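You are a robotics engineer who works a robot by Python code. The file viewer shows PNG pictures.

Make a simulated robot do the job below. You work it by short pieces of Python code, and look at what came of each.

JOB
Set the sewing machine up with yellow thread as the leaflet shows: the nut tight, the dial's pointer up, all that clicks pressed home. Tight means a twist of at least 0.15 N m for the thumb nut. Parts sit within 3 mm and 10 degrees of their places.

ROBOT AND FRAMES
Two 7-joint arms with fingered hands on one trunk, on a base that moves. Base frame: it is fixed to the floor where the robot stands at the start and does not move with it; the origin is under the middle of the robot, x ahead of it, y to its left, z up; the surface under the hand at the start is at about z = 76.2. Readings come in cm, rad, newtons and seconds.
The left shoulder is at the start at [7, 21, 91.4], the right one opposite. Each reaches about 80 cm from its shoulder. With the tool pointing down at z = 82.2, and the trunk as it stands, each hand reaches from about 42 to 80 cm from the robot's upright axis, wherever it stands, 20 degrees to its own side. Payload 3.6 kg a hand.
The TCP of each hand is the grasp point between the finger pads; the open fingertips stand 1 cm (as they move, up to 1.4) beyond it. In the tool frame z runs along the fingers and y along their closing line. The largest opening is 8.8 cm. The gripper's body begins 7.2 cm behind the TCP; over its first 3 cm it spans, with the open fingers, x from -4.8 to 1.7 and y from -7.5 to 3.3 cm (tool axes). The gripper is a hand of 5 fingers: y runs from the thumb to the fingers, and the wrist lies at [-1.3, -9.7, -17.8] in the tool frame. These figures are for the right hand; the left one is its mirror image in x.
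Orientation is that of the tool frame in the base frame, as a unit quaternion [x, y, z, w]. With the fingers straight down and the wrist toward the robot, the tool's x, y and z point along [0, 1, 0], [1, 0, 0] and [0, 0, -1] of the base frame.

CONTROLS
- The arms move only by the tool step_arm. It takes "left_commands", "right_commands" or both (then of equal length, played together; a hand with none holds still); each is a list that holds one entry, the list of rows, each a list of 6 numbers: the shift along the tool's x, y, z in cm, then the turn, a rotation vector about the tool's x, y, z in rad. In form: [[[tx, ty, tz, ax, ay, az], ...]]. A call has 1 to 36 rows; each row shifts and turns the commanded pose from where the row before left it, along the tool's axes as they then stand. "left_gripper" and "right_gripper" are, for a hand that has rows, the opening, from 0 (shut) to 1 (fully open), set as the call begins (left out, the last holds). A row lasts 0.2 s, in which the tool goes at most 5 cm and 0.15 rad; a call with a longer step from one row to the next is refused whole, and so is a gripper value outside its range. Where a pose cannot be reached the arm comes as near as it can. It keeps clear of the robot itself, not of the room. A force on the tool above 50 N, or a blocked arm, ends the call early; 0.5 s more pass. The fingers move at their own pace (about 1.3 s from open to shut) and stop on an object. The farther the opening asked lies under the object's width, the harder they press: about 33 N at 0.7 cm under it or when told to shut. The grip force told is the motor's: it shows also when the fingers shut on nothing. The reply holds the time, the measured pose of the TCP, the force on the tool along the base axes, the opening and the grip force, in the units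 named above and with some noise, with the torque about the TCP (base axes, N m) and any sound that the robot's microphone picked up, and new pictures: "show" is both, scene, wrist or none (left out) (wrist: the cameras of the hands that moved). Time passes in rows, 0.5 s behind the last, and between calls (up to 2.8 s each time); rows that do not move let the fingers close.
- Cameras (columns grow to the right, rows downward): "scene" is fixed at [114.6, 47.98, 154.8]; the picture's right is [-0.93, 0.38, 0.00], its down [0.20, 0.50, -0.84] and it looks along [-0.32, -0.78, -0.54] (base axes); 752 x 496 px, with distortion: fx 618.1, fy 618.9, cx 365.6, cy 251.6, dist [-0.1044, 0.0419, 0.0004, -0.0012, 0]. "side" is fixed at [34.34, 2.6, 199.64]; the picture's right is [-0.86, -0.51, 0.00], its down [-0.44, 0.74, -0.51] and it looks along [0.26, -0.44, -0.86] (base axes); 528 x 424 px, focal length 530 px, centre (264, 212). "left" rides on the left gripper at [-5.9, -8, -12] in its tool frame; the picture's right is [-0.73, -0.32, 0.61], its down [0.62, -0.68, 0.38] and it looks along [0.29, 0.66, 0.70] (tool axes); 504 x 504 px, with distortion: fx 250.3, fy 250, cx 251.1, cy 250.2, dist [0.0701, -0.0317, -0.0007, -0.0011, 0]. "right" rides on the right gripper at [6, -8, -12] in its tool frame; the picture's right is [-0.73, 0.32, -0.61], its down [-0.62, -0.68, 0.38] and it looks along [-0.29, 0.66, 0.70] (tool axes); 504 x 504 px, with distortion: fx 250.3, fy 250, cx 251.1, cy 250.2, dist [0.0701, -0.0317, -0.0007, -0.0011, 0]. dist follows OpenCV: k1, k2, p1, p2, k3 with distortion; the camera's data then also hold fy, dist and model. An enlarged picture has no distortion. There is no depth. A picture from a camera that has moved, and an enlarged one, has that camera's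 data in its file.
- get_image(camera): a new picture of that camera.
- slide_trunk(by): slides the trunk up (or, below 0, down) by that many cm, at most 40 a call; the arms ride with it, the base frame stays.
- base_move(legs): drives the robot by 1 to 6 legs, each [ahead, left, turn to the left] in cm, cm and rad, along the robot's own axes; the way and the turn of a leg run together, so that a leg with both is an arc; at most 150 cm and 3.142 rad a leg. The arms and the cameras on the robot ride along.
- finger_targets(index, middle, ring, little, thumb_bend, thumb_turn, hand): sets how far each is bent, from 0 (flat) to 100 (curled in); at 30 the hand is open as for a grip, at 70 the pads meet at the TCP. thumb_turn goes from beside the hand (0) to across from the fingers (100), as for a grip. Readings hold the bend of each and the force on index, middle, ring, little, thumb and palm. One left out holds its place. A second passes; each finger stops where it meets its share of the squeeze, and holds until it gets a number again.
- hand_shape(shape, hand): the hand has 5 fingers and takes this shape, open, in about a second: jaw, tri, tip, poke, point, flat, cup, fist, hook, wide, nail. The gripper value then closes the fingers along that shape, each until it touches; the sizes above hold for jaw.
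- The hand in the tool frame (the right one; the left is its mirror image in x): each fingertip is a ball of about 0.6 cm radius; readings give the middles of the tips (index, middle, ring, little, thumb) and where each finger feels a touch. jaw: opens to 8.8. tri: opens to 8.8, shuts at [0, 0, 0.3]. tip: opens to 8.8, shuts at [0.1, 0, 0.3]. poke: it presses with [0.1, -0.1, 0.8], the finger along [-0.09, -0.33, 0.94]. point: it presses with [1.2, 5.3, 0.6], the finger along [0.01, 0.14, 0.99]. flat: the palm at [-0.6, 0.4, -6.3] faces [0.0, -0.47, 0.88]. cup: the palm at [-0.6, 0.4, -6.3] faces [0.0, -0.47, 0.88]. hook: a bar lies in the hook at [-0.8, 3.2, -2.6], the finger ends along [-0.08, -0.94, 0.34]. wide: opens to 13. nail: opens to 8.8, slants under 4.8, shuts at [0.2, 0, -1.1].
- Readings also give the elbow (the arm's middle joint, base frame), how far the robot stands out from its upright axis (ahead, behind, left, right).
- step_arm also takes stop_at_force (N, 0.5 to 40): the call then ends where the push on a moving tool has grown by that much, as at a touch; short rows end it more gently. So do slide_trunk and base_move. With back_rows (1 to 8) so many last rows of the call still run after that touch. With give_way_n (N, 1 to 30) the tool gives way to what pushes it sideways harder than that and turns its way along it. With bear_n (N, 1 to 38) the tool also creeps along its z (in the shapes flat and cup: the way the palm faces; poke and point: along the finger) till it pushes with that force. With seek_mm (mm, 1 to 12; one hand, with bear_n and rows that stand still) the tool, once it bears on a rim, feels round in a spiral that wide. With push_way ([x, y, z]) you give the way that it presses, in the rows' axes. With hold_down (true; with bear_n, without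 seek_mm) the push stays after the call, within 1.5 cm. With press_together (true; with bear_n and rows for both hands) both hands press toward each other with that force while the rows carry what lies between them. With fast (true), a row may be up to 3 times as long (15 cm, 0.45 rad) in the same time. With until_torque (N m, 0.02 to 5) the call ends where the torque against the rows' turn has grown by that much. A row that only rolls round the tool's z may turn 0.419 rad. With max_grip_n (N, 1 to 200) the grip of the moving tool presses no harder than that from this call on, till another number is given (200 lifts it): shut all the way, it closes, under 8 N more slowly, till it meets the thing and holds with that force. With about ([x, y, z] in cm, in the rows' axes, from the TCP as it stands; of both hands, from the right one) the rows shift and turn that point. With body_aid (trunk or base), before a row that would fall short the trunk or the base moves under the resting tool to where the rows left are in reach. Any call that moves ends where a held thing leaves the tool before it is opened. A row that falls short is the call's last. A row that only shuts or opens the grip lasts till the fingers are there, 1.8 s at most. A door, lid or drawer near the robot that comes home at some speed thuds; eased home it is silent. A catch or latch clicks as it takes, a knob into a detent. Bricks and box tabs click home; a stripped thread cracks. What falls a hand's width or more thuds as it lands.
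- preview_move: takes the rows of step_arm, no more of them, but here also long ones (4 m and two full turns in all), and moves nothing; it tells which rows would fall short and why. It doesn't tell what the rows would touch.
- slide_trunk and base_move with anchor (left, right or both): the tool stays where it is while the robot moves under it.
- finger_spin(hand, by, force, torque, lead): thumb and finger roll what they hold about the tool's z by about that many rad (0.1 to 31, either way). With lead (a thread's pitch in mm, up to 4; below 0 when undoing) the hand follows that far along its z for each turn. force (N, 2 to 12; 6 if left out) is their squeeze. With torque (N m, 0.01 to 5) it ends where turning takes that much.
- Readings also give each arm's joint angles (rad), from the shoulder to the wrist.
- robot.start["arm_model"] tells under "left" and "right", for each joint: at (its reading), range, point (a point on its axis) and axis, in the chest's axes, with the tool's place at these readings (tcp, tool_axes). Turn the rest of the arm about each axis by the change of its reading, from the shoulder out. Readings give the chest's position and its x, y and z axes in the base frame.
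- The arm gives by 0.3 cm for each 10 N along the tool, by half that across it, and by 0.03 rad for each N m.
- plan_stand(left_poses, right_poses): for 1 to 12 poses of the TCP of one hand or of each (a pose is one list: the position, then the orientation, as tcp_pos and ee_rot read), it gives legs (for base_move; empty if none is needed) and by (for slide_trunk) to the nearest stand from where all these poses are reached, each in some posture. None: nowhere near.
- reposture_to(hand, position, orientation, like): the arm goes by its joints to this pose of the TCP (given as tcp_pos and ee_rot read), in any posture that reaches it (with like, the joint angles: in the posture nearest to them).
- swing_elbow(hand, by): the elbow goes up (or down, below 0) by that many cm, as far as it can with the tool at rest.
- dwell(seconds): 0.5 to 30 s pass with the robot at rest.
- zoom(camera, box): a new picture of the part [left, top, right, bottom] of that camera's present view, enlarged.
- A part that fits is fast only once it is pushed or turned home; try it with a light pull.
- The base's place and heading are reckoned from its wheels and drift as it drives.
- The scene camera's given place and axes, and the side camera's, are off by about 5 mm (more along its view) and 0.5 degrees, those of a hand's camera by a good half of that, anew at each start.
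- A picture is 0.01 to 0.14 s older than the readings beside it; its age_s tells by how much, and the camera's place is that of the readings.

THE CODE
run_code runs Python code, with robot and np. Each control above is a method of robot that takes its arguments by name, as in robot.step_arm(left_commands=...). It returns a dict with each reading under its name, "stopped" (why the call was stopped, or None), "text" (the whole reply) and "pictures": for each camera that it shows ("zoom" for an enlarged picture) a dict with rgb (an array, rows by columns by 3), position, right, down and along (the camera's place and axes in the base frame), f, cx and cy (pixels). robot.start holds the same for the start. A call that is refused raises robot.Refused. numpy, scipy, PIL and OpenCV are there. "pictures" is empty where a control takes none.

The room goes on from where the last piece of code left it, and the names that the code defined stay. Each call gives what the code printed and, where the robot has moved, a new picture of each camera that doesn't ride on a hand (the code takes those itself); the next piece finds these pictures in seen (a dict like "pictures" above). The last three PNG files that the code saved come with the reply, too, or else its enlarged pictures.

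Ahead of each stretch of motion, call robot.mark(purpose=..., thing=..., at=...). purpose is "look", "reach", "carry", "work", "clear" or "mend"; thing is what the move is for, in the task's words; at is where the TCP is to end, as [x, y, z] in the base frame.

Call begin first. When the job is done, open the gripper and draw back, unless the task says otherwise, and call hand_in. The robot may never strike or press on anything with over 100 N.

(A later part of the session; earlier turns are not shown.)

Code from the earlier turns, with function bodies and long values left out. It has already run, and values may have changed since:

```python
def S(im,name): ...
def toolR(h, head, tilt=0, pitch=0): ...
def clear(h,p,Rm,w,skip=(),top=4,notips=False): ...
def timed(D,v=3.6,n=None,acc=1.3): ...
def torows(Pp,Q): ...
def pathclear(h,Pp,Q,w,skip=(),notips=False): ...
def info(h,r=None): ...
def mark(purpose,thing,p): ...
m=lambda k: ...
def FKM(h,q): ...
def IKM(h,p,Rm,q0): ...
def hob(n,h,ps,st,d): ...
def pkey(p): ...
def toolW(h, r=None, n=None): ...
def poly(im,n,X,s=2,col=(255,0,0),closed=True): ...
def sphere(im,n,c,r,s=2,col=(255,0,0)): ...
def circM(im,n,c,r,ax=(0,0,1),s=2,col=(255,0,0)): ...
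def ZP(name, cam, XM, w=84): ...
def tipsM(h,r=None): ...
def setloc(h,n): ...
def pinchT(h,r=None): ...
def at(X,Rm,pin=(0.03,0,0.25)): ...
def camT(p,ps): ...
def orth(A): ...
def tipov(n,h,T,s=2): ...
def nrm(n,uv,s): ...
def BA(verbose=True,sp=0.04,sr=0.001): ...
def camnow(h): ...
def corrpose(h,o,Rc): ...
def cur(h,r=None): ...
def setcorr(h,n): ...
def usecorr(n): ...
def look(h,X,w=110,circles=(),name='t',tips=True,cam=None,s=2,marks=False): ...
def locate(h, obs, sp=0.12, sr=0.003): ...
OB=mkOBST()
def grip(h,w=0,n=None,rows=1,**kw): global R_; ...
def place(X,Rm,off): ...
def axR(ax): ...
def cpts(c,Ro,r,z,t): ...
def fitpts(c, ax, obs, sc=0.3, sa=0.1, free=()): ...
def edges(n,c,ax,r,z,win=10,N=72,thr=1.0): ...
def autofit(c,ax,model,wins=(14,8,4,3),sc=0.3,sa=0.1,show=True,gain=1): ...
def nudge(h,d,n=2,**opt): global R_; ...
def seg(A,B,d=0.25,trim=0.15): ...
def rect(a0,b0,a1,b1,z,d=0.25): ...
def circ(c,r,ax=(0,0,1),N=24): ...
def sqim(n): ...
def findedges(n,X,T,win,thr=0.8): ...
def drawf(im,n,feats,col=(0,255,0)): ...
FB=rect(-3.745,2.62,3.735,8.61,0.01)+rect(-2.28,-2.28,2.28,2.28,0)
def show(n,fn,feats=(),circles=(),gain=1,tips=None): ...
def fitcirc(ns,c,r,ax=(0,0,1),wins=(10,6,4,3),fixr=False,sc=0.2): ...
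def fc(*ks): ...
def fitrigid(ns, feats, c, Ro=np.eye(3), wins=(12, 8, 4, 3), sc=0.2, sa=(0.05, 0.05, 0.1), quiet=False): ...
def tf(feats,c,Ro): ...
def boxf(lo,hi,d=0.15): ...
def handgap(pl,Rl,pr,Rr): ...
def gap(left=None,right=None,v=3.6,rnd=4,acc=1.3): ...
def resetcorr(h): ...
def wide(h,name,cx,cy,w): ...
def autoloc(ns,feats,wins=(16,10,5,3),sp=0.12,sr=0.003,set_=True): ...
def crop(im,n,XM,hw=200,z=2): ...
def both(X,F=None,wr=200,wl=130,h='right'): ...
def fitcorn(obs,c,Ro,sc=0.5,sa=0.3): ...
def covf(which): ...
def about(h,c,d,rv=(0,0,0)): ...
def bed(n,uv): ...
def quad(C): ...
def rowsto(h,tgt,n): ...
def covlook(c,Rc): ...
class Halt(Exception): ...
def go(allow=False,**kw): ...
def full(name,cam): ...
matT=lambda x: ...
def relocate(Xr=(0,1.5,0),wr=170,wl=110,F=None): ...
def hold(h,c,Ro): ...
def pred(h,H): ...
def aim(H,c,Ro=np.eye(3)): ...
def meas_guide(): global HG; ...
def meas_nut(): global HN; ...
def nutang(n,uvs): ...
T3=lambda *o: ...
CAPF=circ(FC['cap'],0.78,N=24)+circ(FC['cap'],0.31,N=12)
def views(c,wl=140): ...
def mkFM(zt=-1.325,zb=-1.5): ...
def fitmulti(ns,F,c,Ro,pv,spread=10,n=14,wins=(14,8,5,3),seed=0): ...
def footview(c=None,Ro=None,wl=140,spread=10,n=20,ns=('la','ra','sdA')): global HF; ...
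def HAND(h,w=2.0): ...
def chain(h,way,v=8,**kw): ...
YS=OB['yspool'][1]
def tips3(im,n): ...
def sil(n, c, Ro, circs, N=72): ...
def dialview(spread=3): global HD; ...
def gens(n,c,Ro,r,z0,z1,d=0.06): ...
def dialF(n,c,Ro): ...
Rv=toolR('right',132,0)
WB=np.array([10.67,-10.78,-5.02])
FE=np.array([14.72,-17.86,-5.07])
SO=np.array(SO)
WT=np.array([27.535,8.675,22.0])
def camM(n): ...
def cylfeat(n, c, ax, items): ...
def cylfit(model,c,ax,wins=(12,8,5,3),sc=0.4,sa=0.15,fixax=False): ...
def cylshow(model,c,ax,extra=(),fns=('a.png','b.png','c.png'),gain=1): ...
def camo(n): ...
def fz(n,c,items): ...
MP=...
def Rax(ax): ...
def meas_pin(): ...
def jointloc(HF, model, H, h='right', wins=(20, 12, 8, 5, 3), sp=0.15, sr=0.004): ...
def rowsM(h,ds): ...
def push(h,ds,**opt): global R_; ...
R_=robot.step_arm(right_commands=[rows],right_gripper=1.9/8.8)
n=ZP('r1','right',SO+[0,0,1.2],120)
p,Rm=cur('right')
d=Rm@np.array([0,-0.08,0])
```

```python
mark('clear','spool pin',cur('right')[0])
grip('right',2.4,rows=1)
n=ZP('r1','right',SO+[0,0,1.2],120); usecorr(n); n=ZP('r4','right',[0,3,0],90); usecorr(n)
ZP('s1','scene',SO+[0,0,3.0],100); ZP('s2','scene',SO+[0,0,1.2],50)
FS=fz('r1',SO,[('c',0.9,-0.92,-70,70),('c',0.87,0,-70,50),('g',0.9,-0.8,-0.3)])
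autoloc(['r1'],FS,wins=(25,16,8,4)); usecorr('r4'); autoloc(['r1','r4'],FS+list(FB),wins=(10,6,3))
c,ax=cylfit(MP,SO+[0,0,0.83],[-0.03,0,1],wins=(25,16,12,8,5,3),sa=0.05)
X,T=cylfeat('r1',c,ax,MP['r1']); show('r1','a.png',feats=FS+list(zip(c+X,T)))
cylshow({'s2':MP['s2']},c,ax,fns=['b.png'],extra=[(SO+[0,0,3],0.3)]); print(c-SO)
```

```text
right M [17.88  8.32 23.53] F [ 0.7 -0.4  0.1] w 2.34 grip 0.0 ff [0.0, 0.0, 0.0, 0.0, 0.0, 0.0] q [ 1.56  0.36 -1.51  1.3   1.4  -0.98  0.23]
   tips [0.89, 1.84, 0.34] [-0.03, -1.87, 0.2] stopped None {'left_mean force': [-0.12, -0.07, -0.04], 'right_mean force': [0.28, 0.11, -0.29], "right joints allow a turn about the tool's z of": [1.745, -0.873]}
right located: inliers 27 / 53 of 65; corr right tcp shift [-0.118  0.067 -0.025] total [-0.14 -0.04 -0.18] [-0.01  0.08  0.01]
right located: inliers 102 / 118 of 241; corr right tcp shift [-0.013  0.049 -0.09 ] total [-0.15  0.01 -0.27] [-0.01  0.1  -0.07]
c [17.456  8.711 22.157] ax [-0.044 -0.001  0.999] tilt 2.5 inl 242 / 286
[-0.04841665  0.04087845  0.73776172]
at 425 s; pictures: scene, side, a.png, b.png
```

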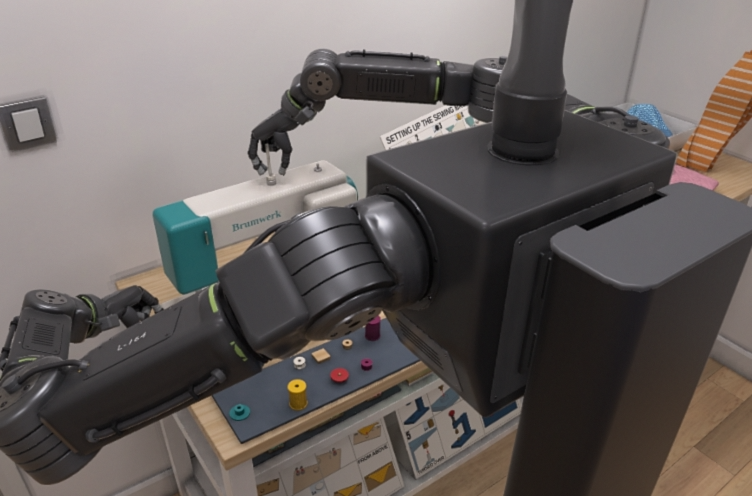

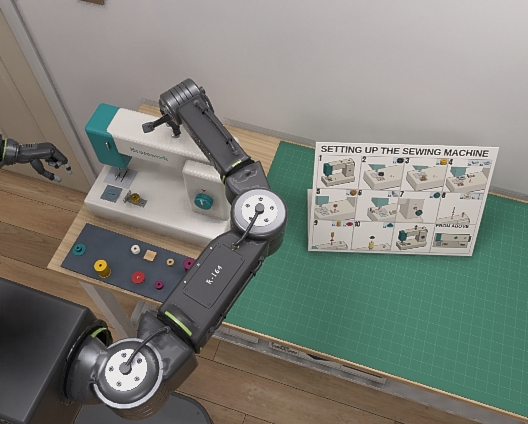

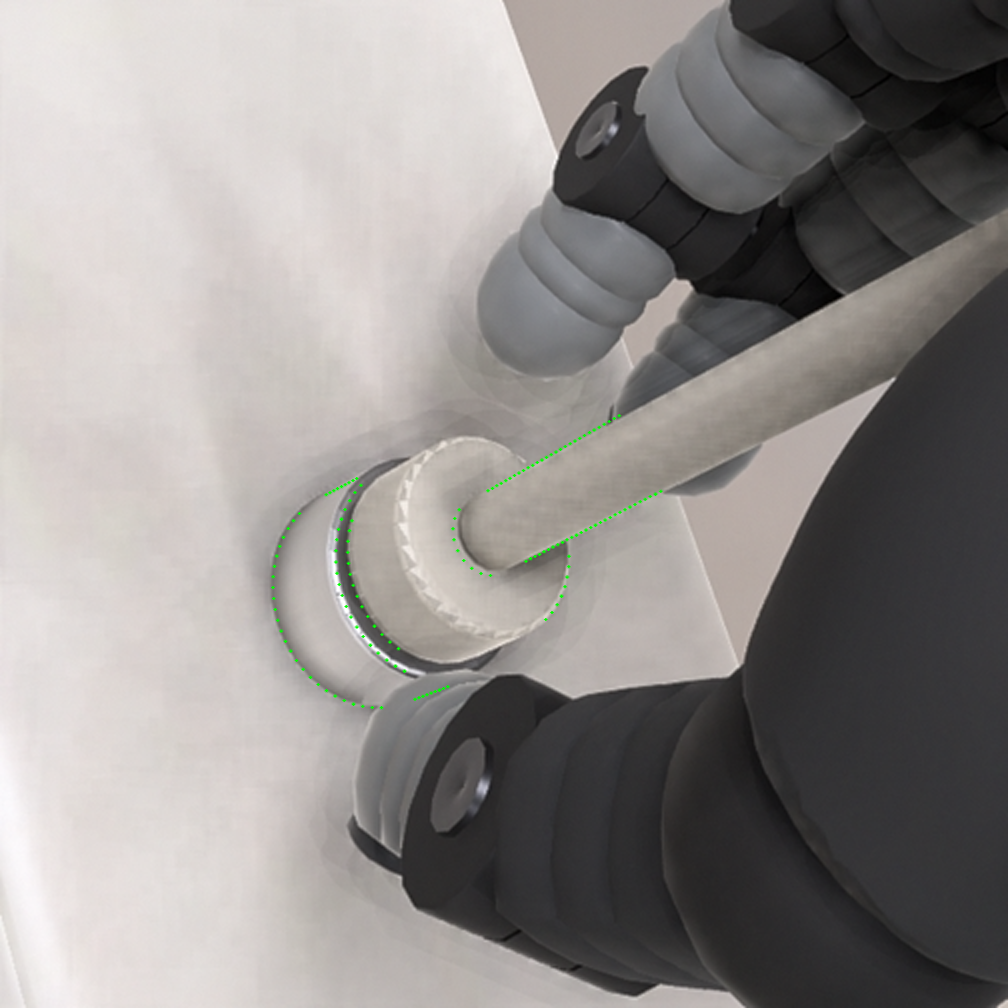

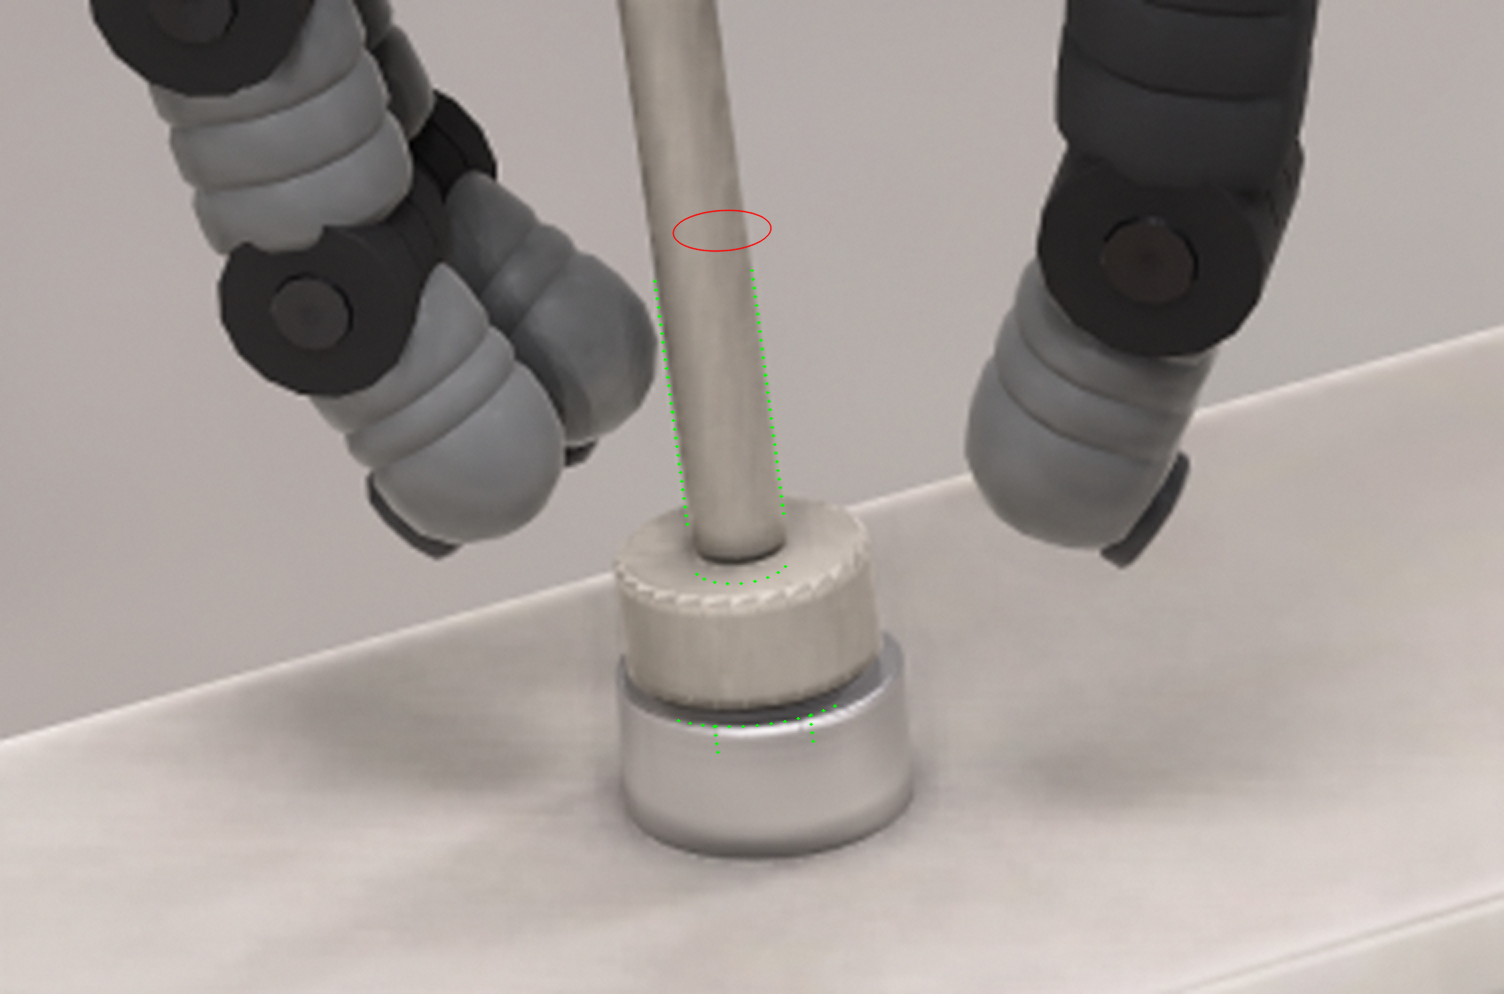

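```python
MP2={'r1':[('g',0.3,0.3,3.5),('c',0.8,-0.76,-70,70),('c',0.3,0,-70,70),('c',0.79,-0.02,95,135),('c',0.79,-0.02,-135,-95),('g',0.8,-0.7,-0.1)],
    's1':[('g',0.3,0.3,5.5)],
    's2':[('g',0.3,0.3,3.0),('c',0.3,0,-70,70),('c',0.79,-0.77,-70,70),('g',0.8,-0.7,-0.1),('c',0.79,-0.02,95,150),('c',0.79,-0.02,-150,-95)]}
c,ax=cylfit(MP2,SO+[-0.06,0,0.88],ax,wins=(8,5,3),sa=0.05)
cylshow({k:MP2[k] for k in('r1','s2')},c,ax); print(c-SO)
```

```text
c [17.447  8.666 22.291] ax [-0.035  0.032  0.999] tilt 2.7 inl 399 / 444
[-0.05745985 -0.00433952  0.87174772]
at 425 s; pictures: a.png, b.png
```

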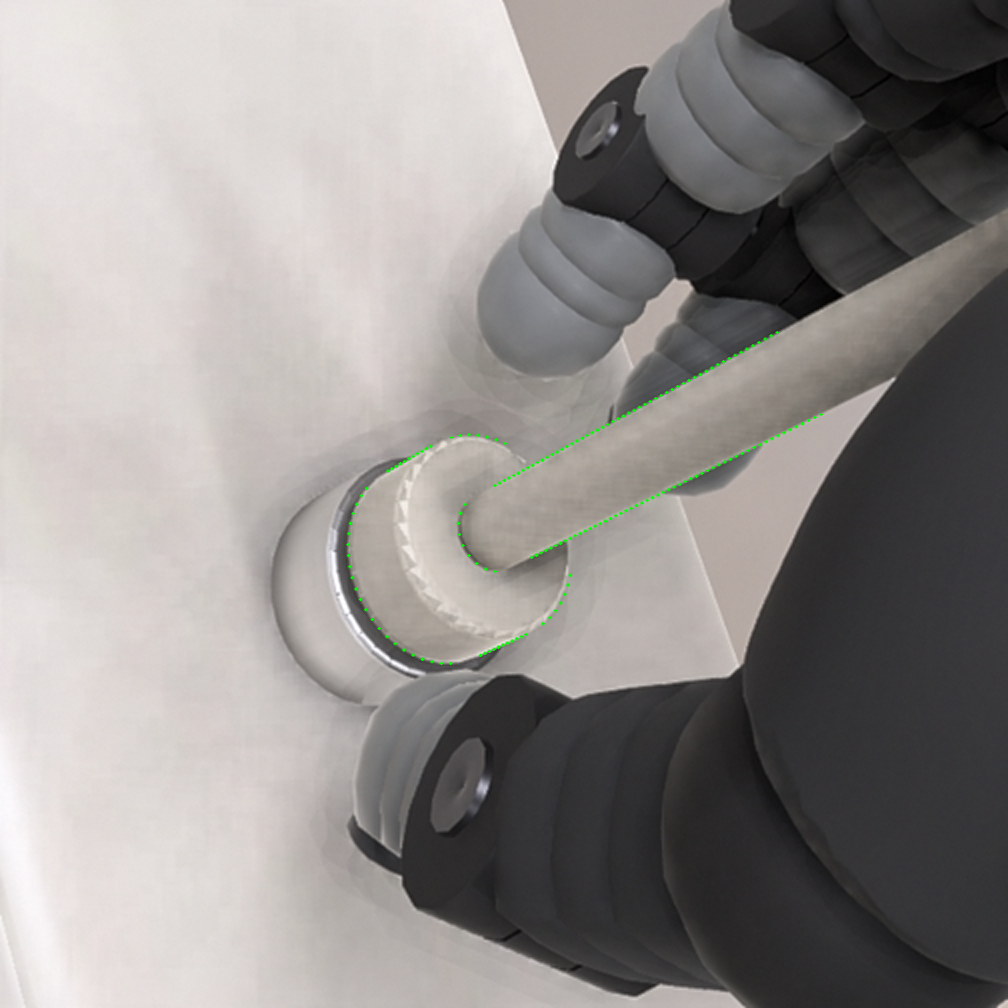

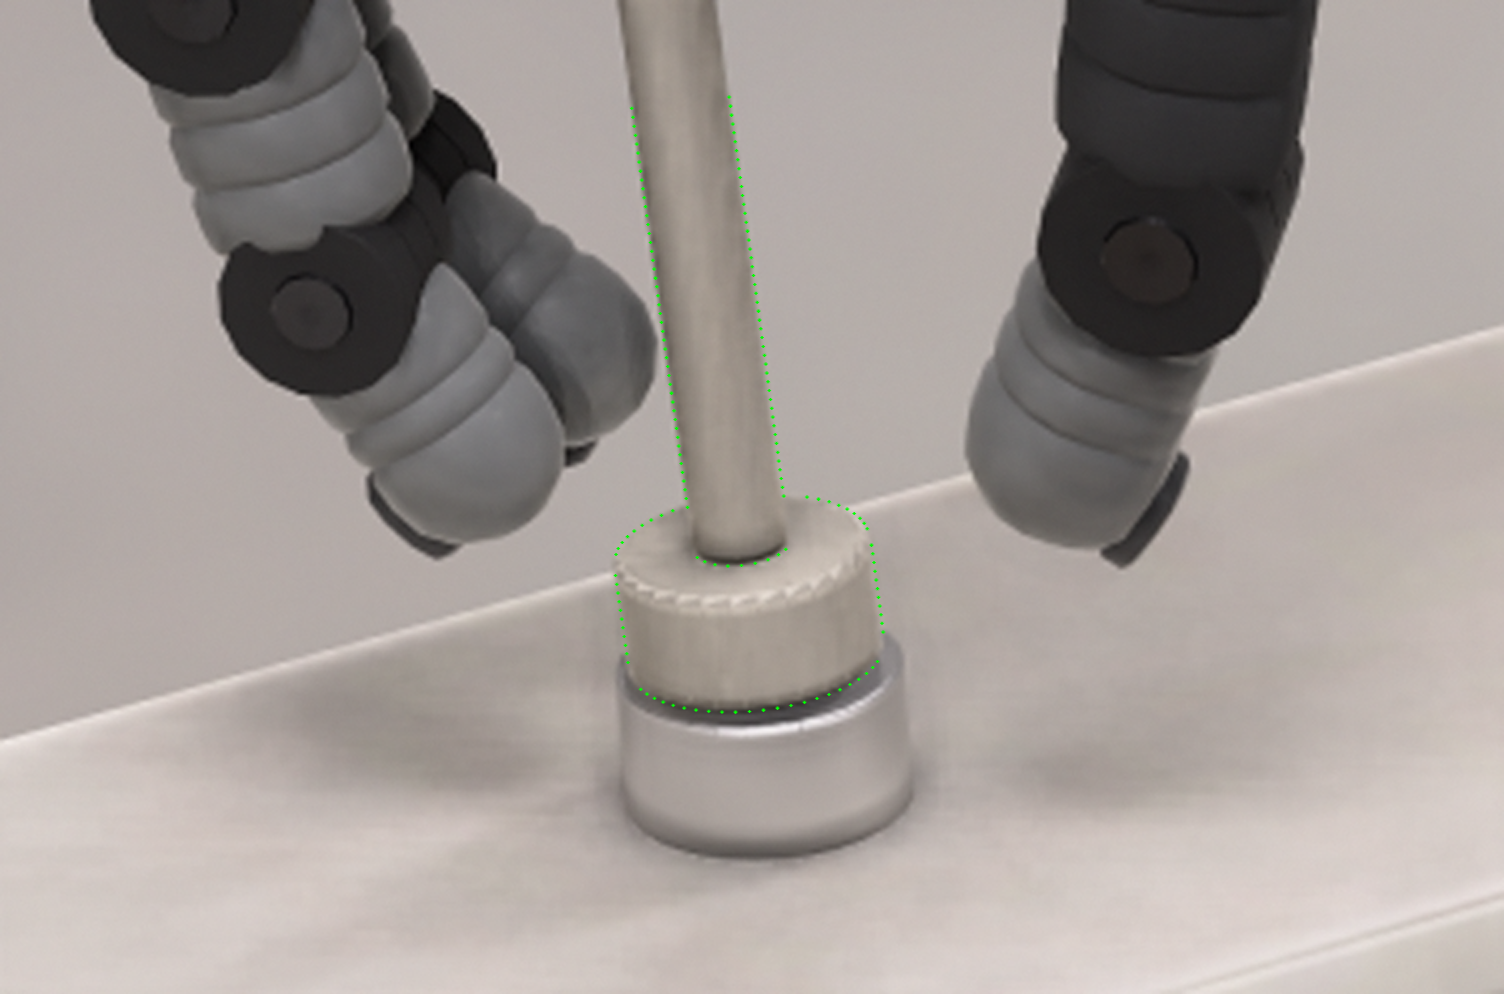

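```python
tg=at(SO+[0,0,0.87-0.17],Rv,(-0.04,0.25,0.28))
mark('work','spool pin',tg[0])
go(right=[tg],v=0.6,pad=1)
grip('right',0,n=10,rows=1)
print(R_['right_touch'])
ZP('s2','scene',SO+[0,0,1.2],50); show('s2','a.png',circles=[(SO,0.9),(SO+[0,0,3],0.3)])
push('right',[[0,0,-0.15]]*3+[[0,0,0]]*2,stop_at_force=12)
ZP('s3','scene',SO+[0,0,1.2],50); show('s3','b.png',circles=[(SO,0.9),(SO+[0,0,3],0.3)])
```

```text
right M [17.61  8.36 22.31] F [ 0.  -0.3  0. ] w 2.39 grip 0.0 ff [0.0, 0.0, 0.0, 0.0, 0.0, 0.2] q [ 1.54  0.36 -1.52  1.3   1.39 -0.97  0.23]
   tips [0.89, 1.84, 0.34] [-0.03, -1.87, 0.2] stopped None {"right joints allow a turn about the tool's z of": [1.745, -0.873]}
right M [17.55  8.36 22.28] F [-2.2 -0.4  0.3] w 0.92 grip 9.7 ff [5.6, 4.5, 0.0, 0.0, 7.2, 0.1] q [ 1.54  0.36 -1.52  1.3   1.39 -0.97  0.23]
   tips [0.8, 0.91, 0.37] [0.08, -1.0, 0.2] stopped None {'left_mean force': [0.0, -0.12, 0.17], 'right_mean force': [1.22, -0.26, 0.17], 'right_touch': [[0.55, 0.7, 0.37], [-0.62, 0.73, 0.36], None, None, [0.01, -0.61, 0.21]], "right joints allow a turn about the tool's z of": [1.745, -0.873]}
[[0.55, 0.7, 0.37], [-0.62, 0.73, 0.36], None, None, [0.01, -0.61, 0.21]]
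right M [17.46  8.6  22.13] F [-2.8 -2.3  6.8] w 0.8 grip 10.0 ff [5.7, 4.8, 0.0, 0.0, 9.7, 0.0] q [ 1.53  0.36 -1.51  1.29  1.39 -0.96  0.23]
   tips [0.77, 0.72, 0.39] [-0.04, -0.97, 0.26] stopped None {'left_mean force': [-0.1, -0.2, -0.26], 'right_mean force': [1.89, 0.83, 6.65], 'right_touch': [[0.5, 0.54, 0.36], [-0.6, 0.8, 0.31], None, None, [-0.03, -0.58, 0.16]], "right joints allow a turn about the tool's z of": [1.745, -0.873]}
at 429 s; pictures: scene, side, a.png, b.png
```

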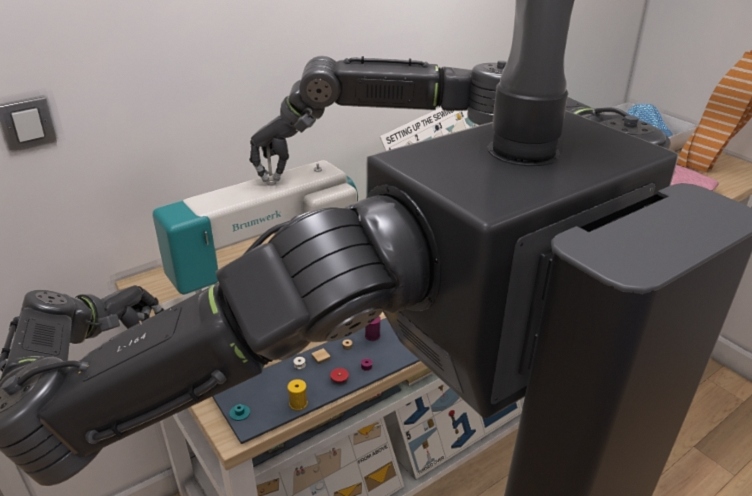

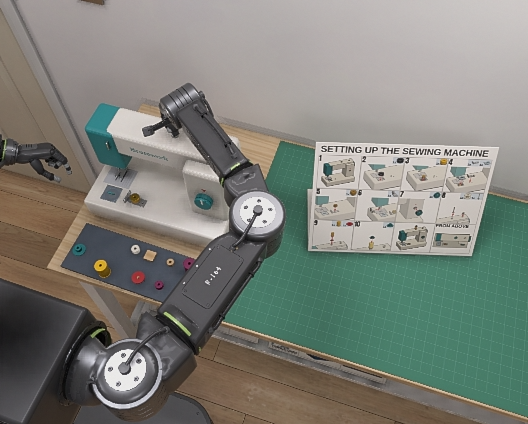

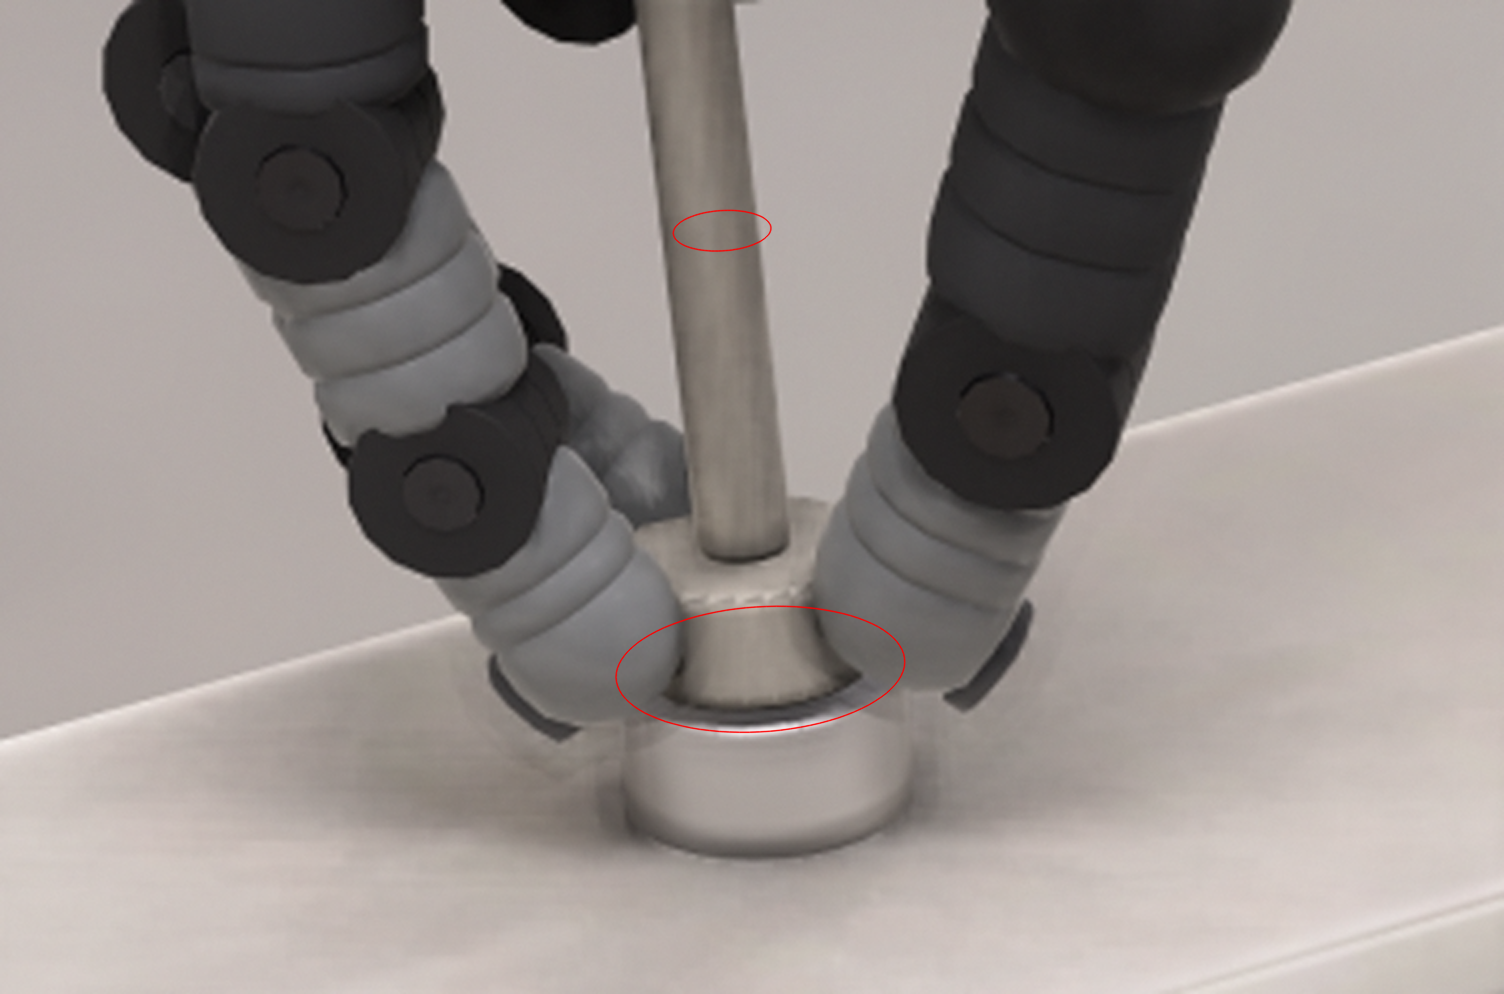

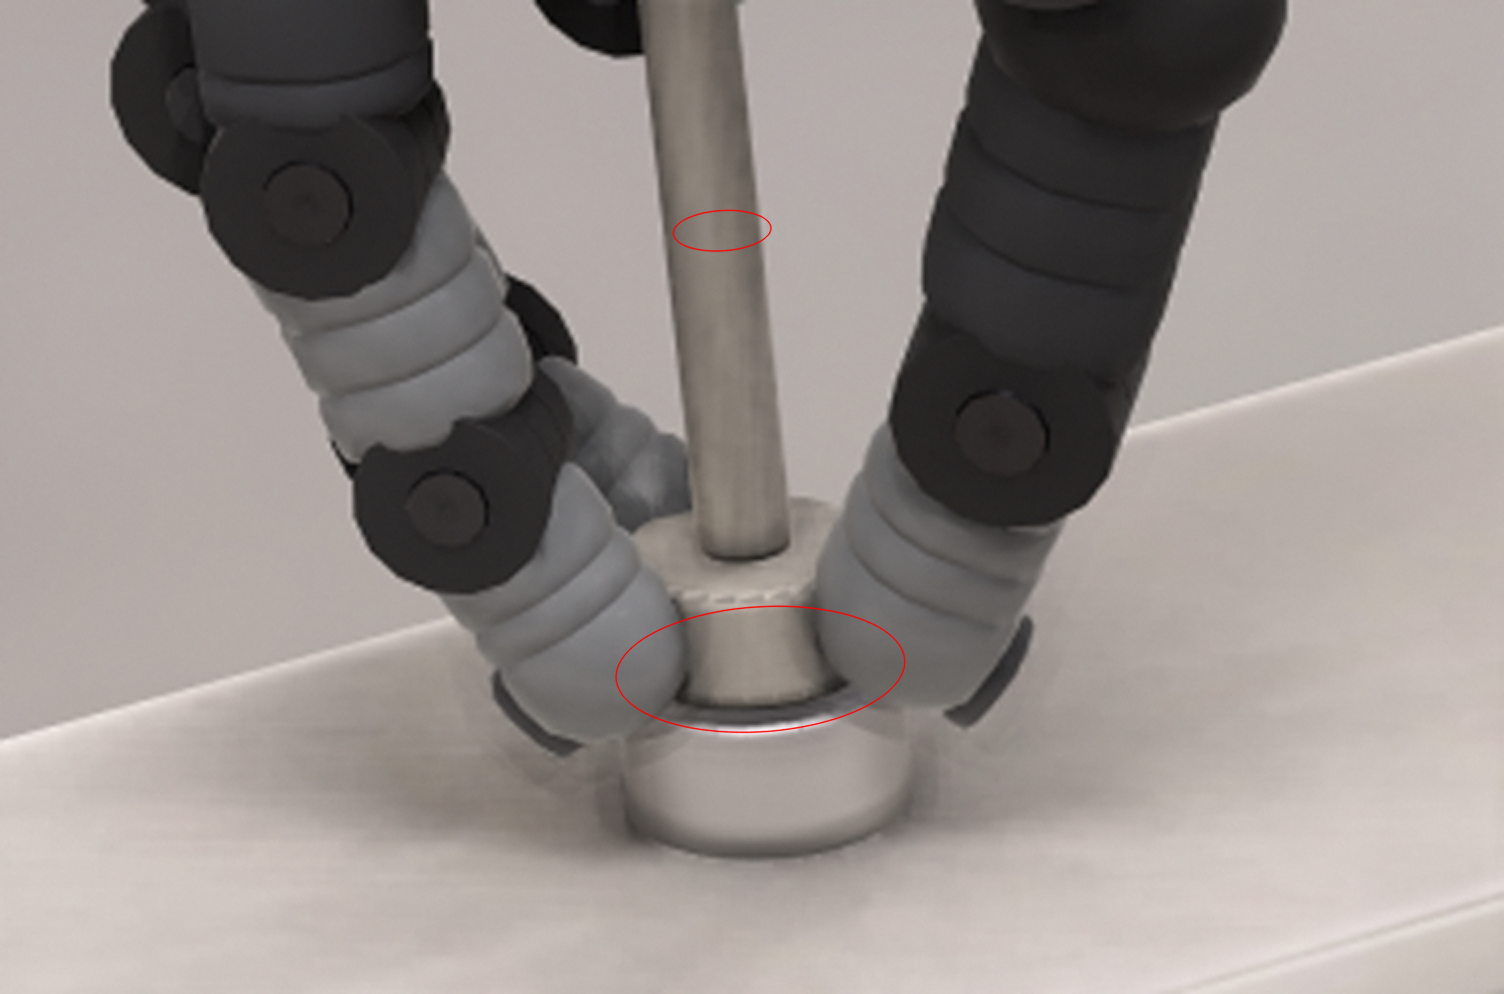

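```python
push('right',[[0,0,0.25],[0,0,0.25],[0,0,0.25]]+[[0,0,0]]*3)
ZP('s3','scene',SO+[0,0,1.2],50); show('s3','a.png',circles=[(SO,0.9),(SO+[0,0,3],0.3)])
```

```text
right M [17.45  8.48 22.48] F [-2.3  0.3 -2.3] w 0.82 grip 9.7 ff [5.0, 4.2, 0.0, 0.1, 7.3, 0.0] q [ 1.54  0.36 -1.51  1.3   1.39 -0.97  0.23]
   tips [0.77, 0.72, 0.39] [-0.04, -0.97, 0.26] stopped None {'left_mean force': [-0.1, 0.11, 0.19], 'right_mean force': [2.81, 1.11, -3.01], 'right_touch': [[0.48, 0.62, 0.45], [-0.57, 0.78, 0.38], None, None, [-0.19, -0.61, 0.19]], "right joints allow a turn about the tool's z of": [1.745, -0.873]}
at 430 s; pictures: scene, side, a.png
```

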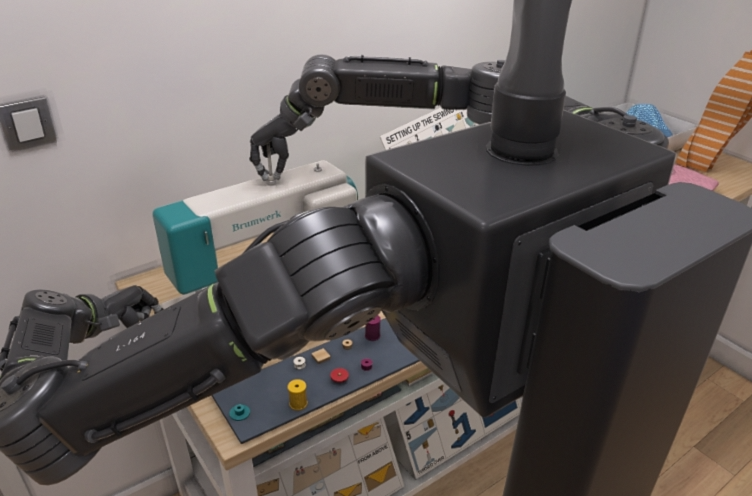

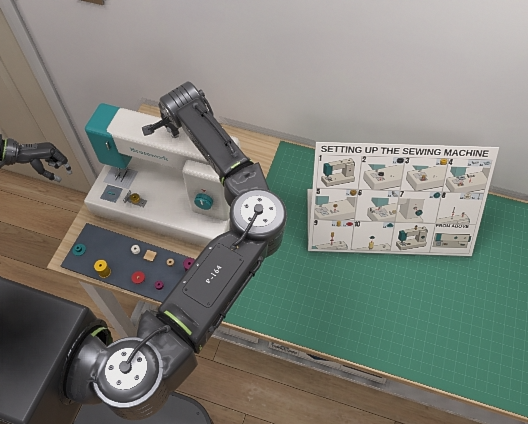

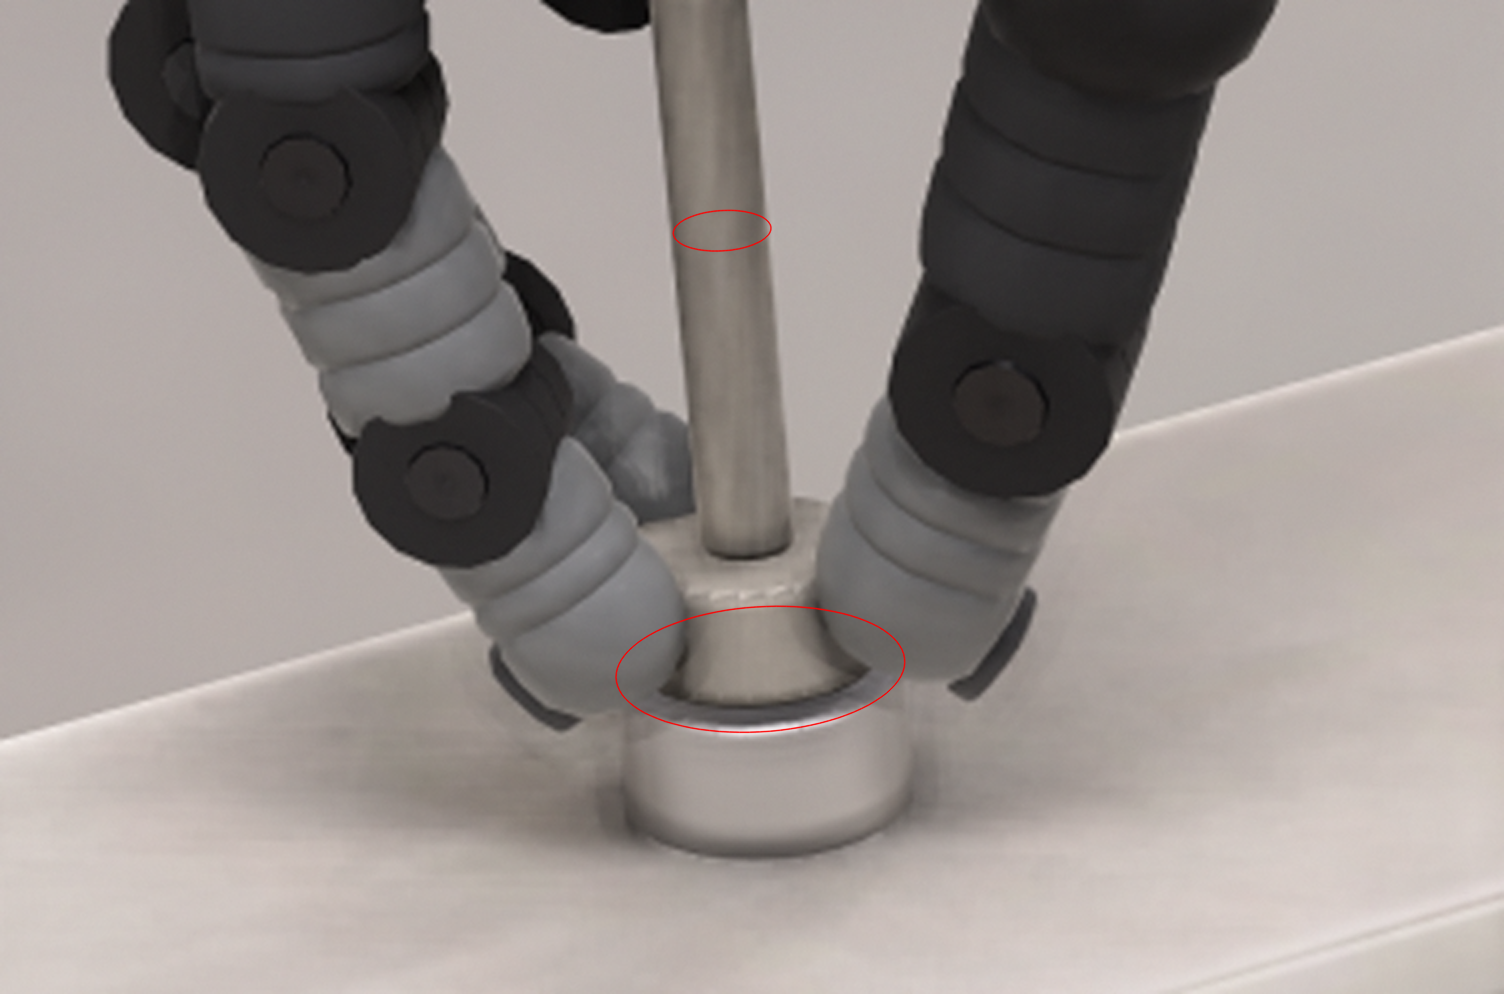

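```python
OB['pin']=('c',SO.copy(),0.33,21.4,28.6); OB['pincol']=('c',SO.copy(),0.8,21.4,22.3)
Rb=toolR('right',140,0)
tgB=at(WB+[0,0,-0.43],Rb,(-0.04,0.2,0.28))
for w in (3.4,1.6): print(w,clear('right',tgB[0],tgB[1],w,top=5))
p,Rm=cur('right')
Wy=[(p+[0,0,8.6],Rm),(np.array([15.5,-1.5,31.]),Rv),(np.array([11.5,-9.8,14.]),Rb),(tgB[0]+[0,0,2.5],Rb)]
go(right=Wy,rw=3.4,rnd=3,dry=True)
R2=toolR('right',155,0)
print(chain('right',Wy+[tgB,(tgB[0]+[0,0,8],Rb),(np.array([24,-4,25.]),R2),(WT+[0,0,3],R2),(WT+[0,0,-0.5],R2)]))
print(clear('right',WT+[0,0,-0.3],R2,1.6))
```

```text
3.4 [(0.2, 'table', 'idist'), (0.4, 'wbob', 'idist'), (0.59, 'block', 'tdist'), (1.97, 'bed', 'lprox'), (3.26, 'felt', 'tprox')]
1.6 [(-0.49, 'wbob', 'idist'), (0.2, 'table', 'idist'), (1.14, 'block', 'tdist'), (1.97, 'bed', 'lprox'), (3.82, 'felt', 'tprox')]
right 18 rows [(0.38, 'pin', 'palm1', 0), (0.74, 'pincol', 'idist', 0), (0.87, 'socket', 'idist', 0)]
every row is in reach
right fingertips at the last pose, as now bent (base frame): [[94.4, -32.4, 79.9], [94.0, -33.9, 79.9], [92.1, -34.4, 85.8], [91.6, -35.3, 86.2], [92.5, -32.3, 80.1]]
('every row is in reach\nright fingertips at the last pose, as now bent (base frame): [[82.6, -54.9, 104.3], [82.6, -56.5, 104.3], [80.9, -57.4, 110.2], [80.7, -58.4, 110.6], [80.7, -55.3, 104.5]]', 20)
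[(0.08, 'winder', 'tdist'), (0.33, 'arm', 'idist'), (0.41, 'spindle', 'tdist'), (2.43, 'col', 'idist')]
at 430 s; pictures: scene, side
```

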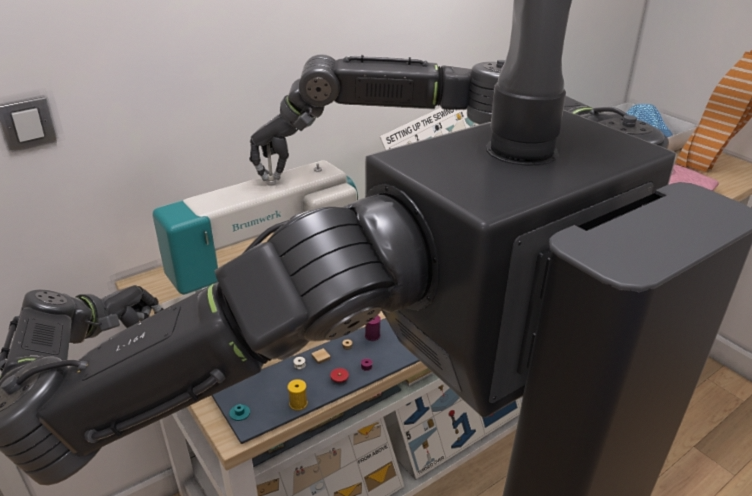

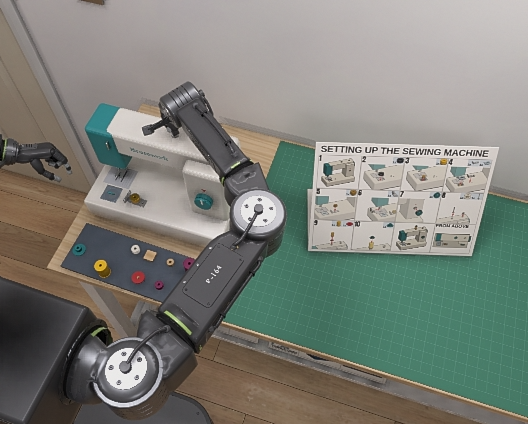

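```python
Rb=Rv; tgB=at(WB+[0,0,-0.43],Rb,(-0.04,0.2,0.28))
p,Rm=cur('right')
mark('clear','spool pin',p+[0,0,10])
grip('right',3.4,rows=1)
Wy=[(p+[0,0,10.2],Rm),(np.array([15.5,-1.5,31.]),Rv),(np.array([11.5,-9.8,14.]),Rb),(tgB[0]+[0,0,2.0],Rb)]
mark('reach','white bobbin',tgB[0])
go(right=Wy,rnd=3,v=4,pad=1)
n=ZP('r1','right',WB,150); usecorr(n); n=ZP('r2','right',[0,0,0],130); usecorr(n);  n=ZP('r3','right',[8,-17,-4],230); usecorr(n)
FM=circ(WB,1.04,(0,0,1),48)+circ(WB,0.3,(0,0,1),24)+circ(FE,1.61,(0,0,1),24)+circ(np.array(YS),1.51,(0,0,1),24)+list(CAPF)
autoloc(['r1','r3'],FM)
for n,fn in zip(['r1','r3'],['a.png','b.png']): im=show(n,None,feats=FM); S(tips3(im,n),fn)
ZP('s1','scene',SO+[0,0,3.0],100); show('s1','c.png',circles=[(SO+[0,0,z],0.3) for z in(3,7.1)])
```

```text
right M [17.52  8.4  22.43] F [ 0.2 -0.5 -0.7] w 3.45 grip 0.0 ff [0.1, 0.1, 0.0, 0.1, 0.0, 0.0] q [ 1.54  0.36 -1.51  1.3   1.39 -0.97  0.23]
   tips [0.78, 2.31, 0.39] [-0.01, -2.37, 0.21] stopped None {'left_mean force': [-0.03, -0.07, 0.05], 'right_mean force': [0.63, -0.11, -0.45], "right joints allow a turn about the tool's z of": [1.745, -0.873]}
right M [ 10.98 -10.86  -3.18] F [ 0.6 -0.1  0.9] w 3.46 grip 0.0 ff [0.0, 0.0, 0.0, 0.0, 0.1, 0.0] q [ 1.09  0.32 -1.84  1.69  0.44 -0.84  1.08]
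   tips [0.78, 2.31, 0.39] [-0.01, -2.37, 0.21] stopped None {"right joints allow a turn about the tool's z of": [0.698, -0.698]}
right located: inliers 140 / 161 of 156; corr right tcp shift [ 0.123 -0.177  0.14 ] total [-0.1  -0.16 -0.11] [-0.01  0.16  0.08]
at 437 s; pictures: scene, side, a.png, b.png, c.png
```

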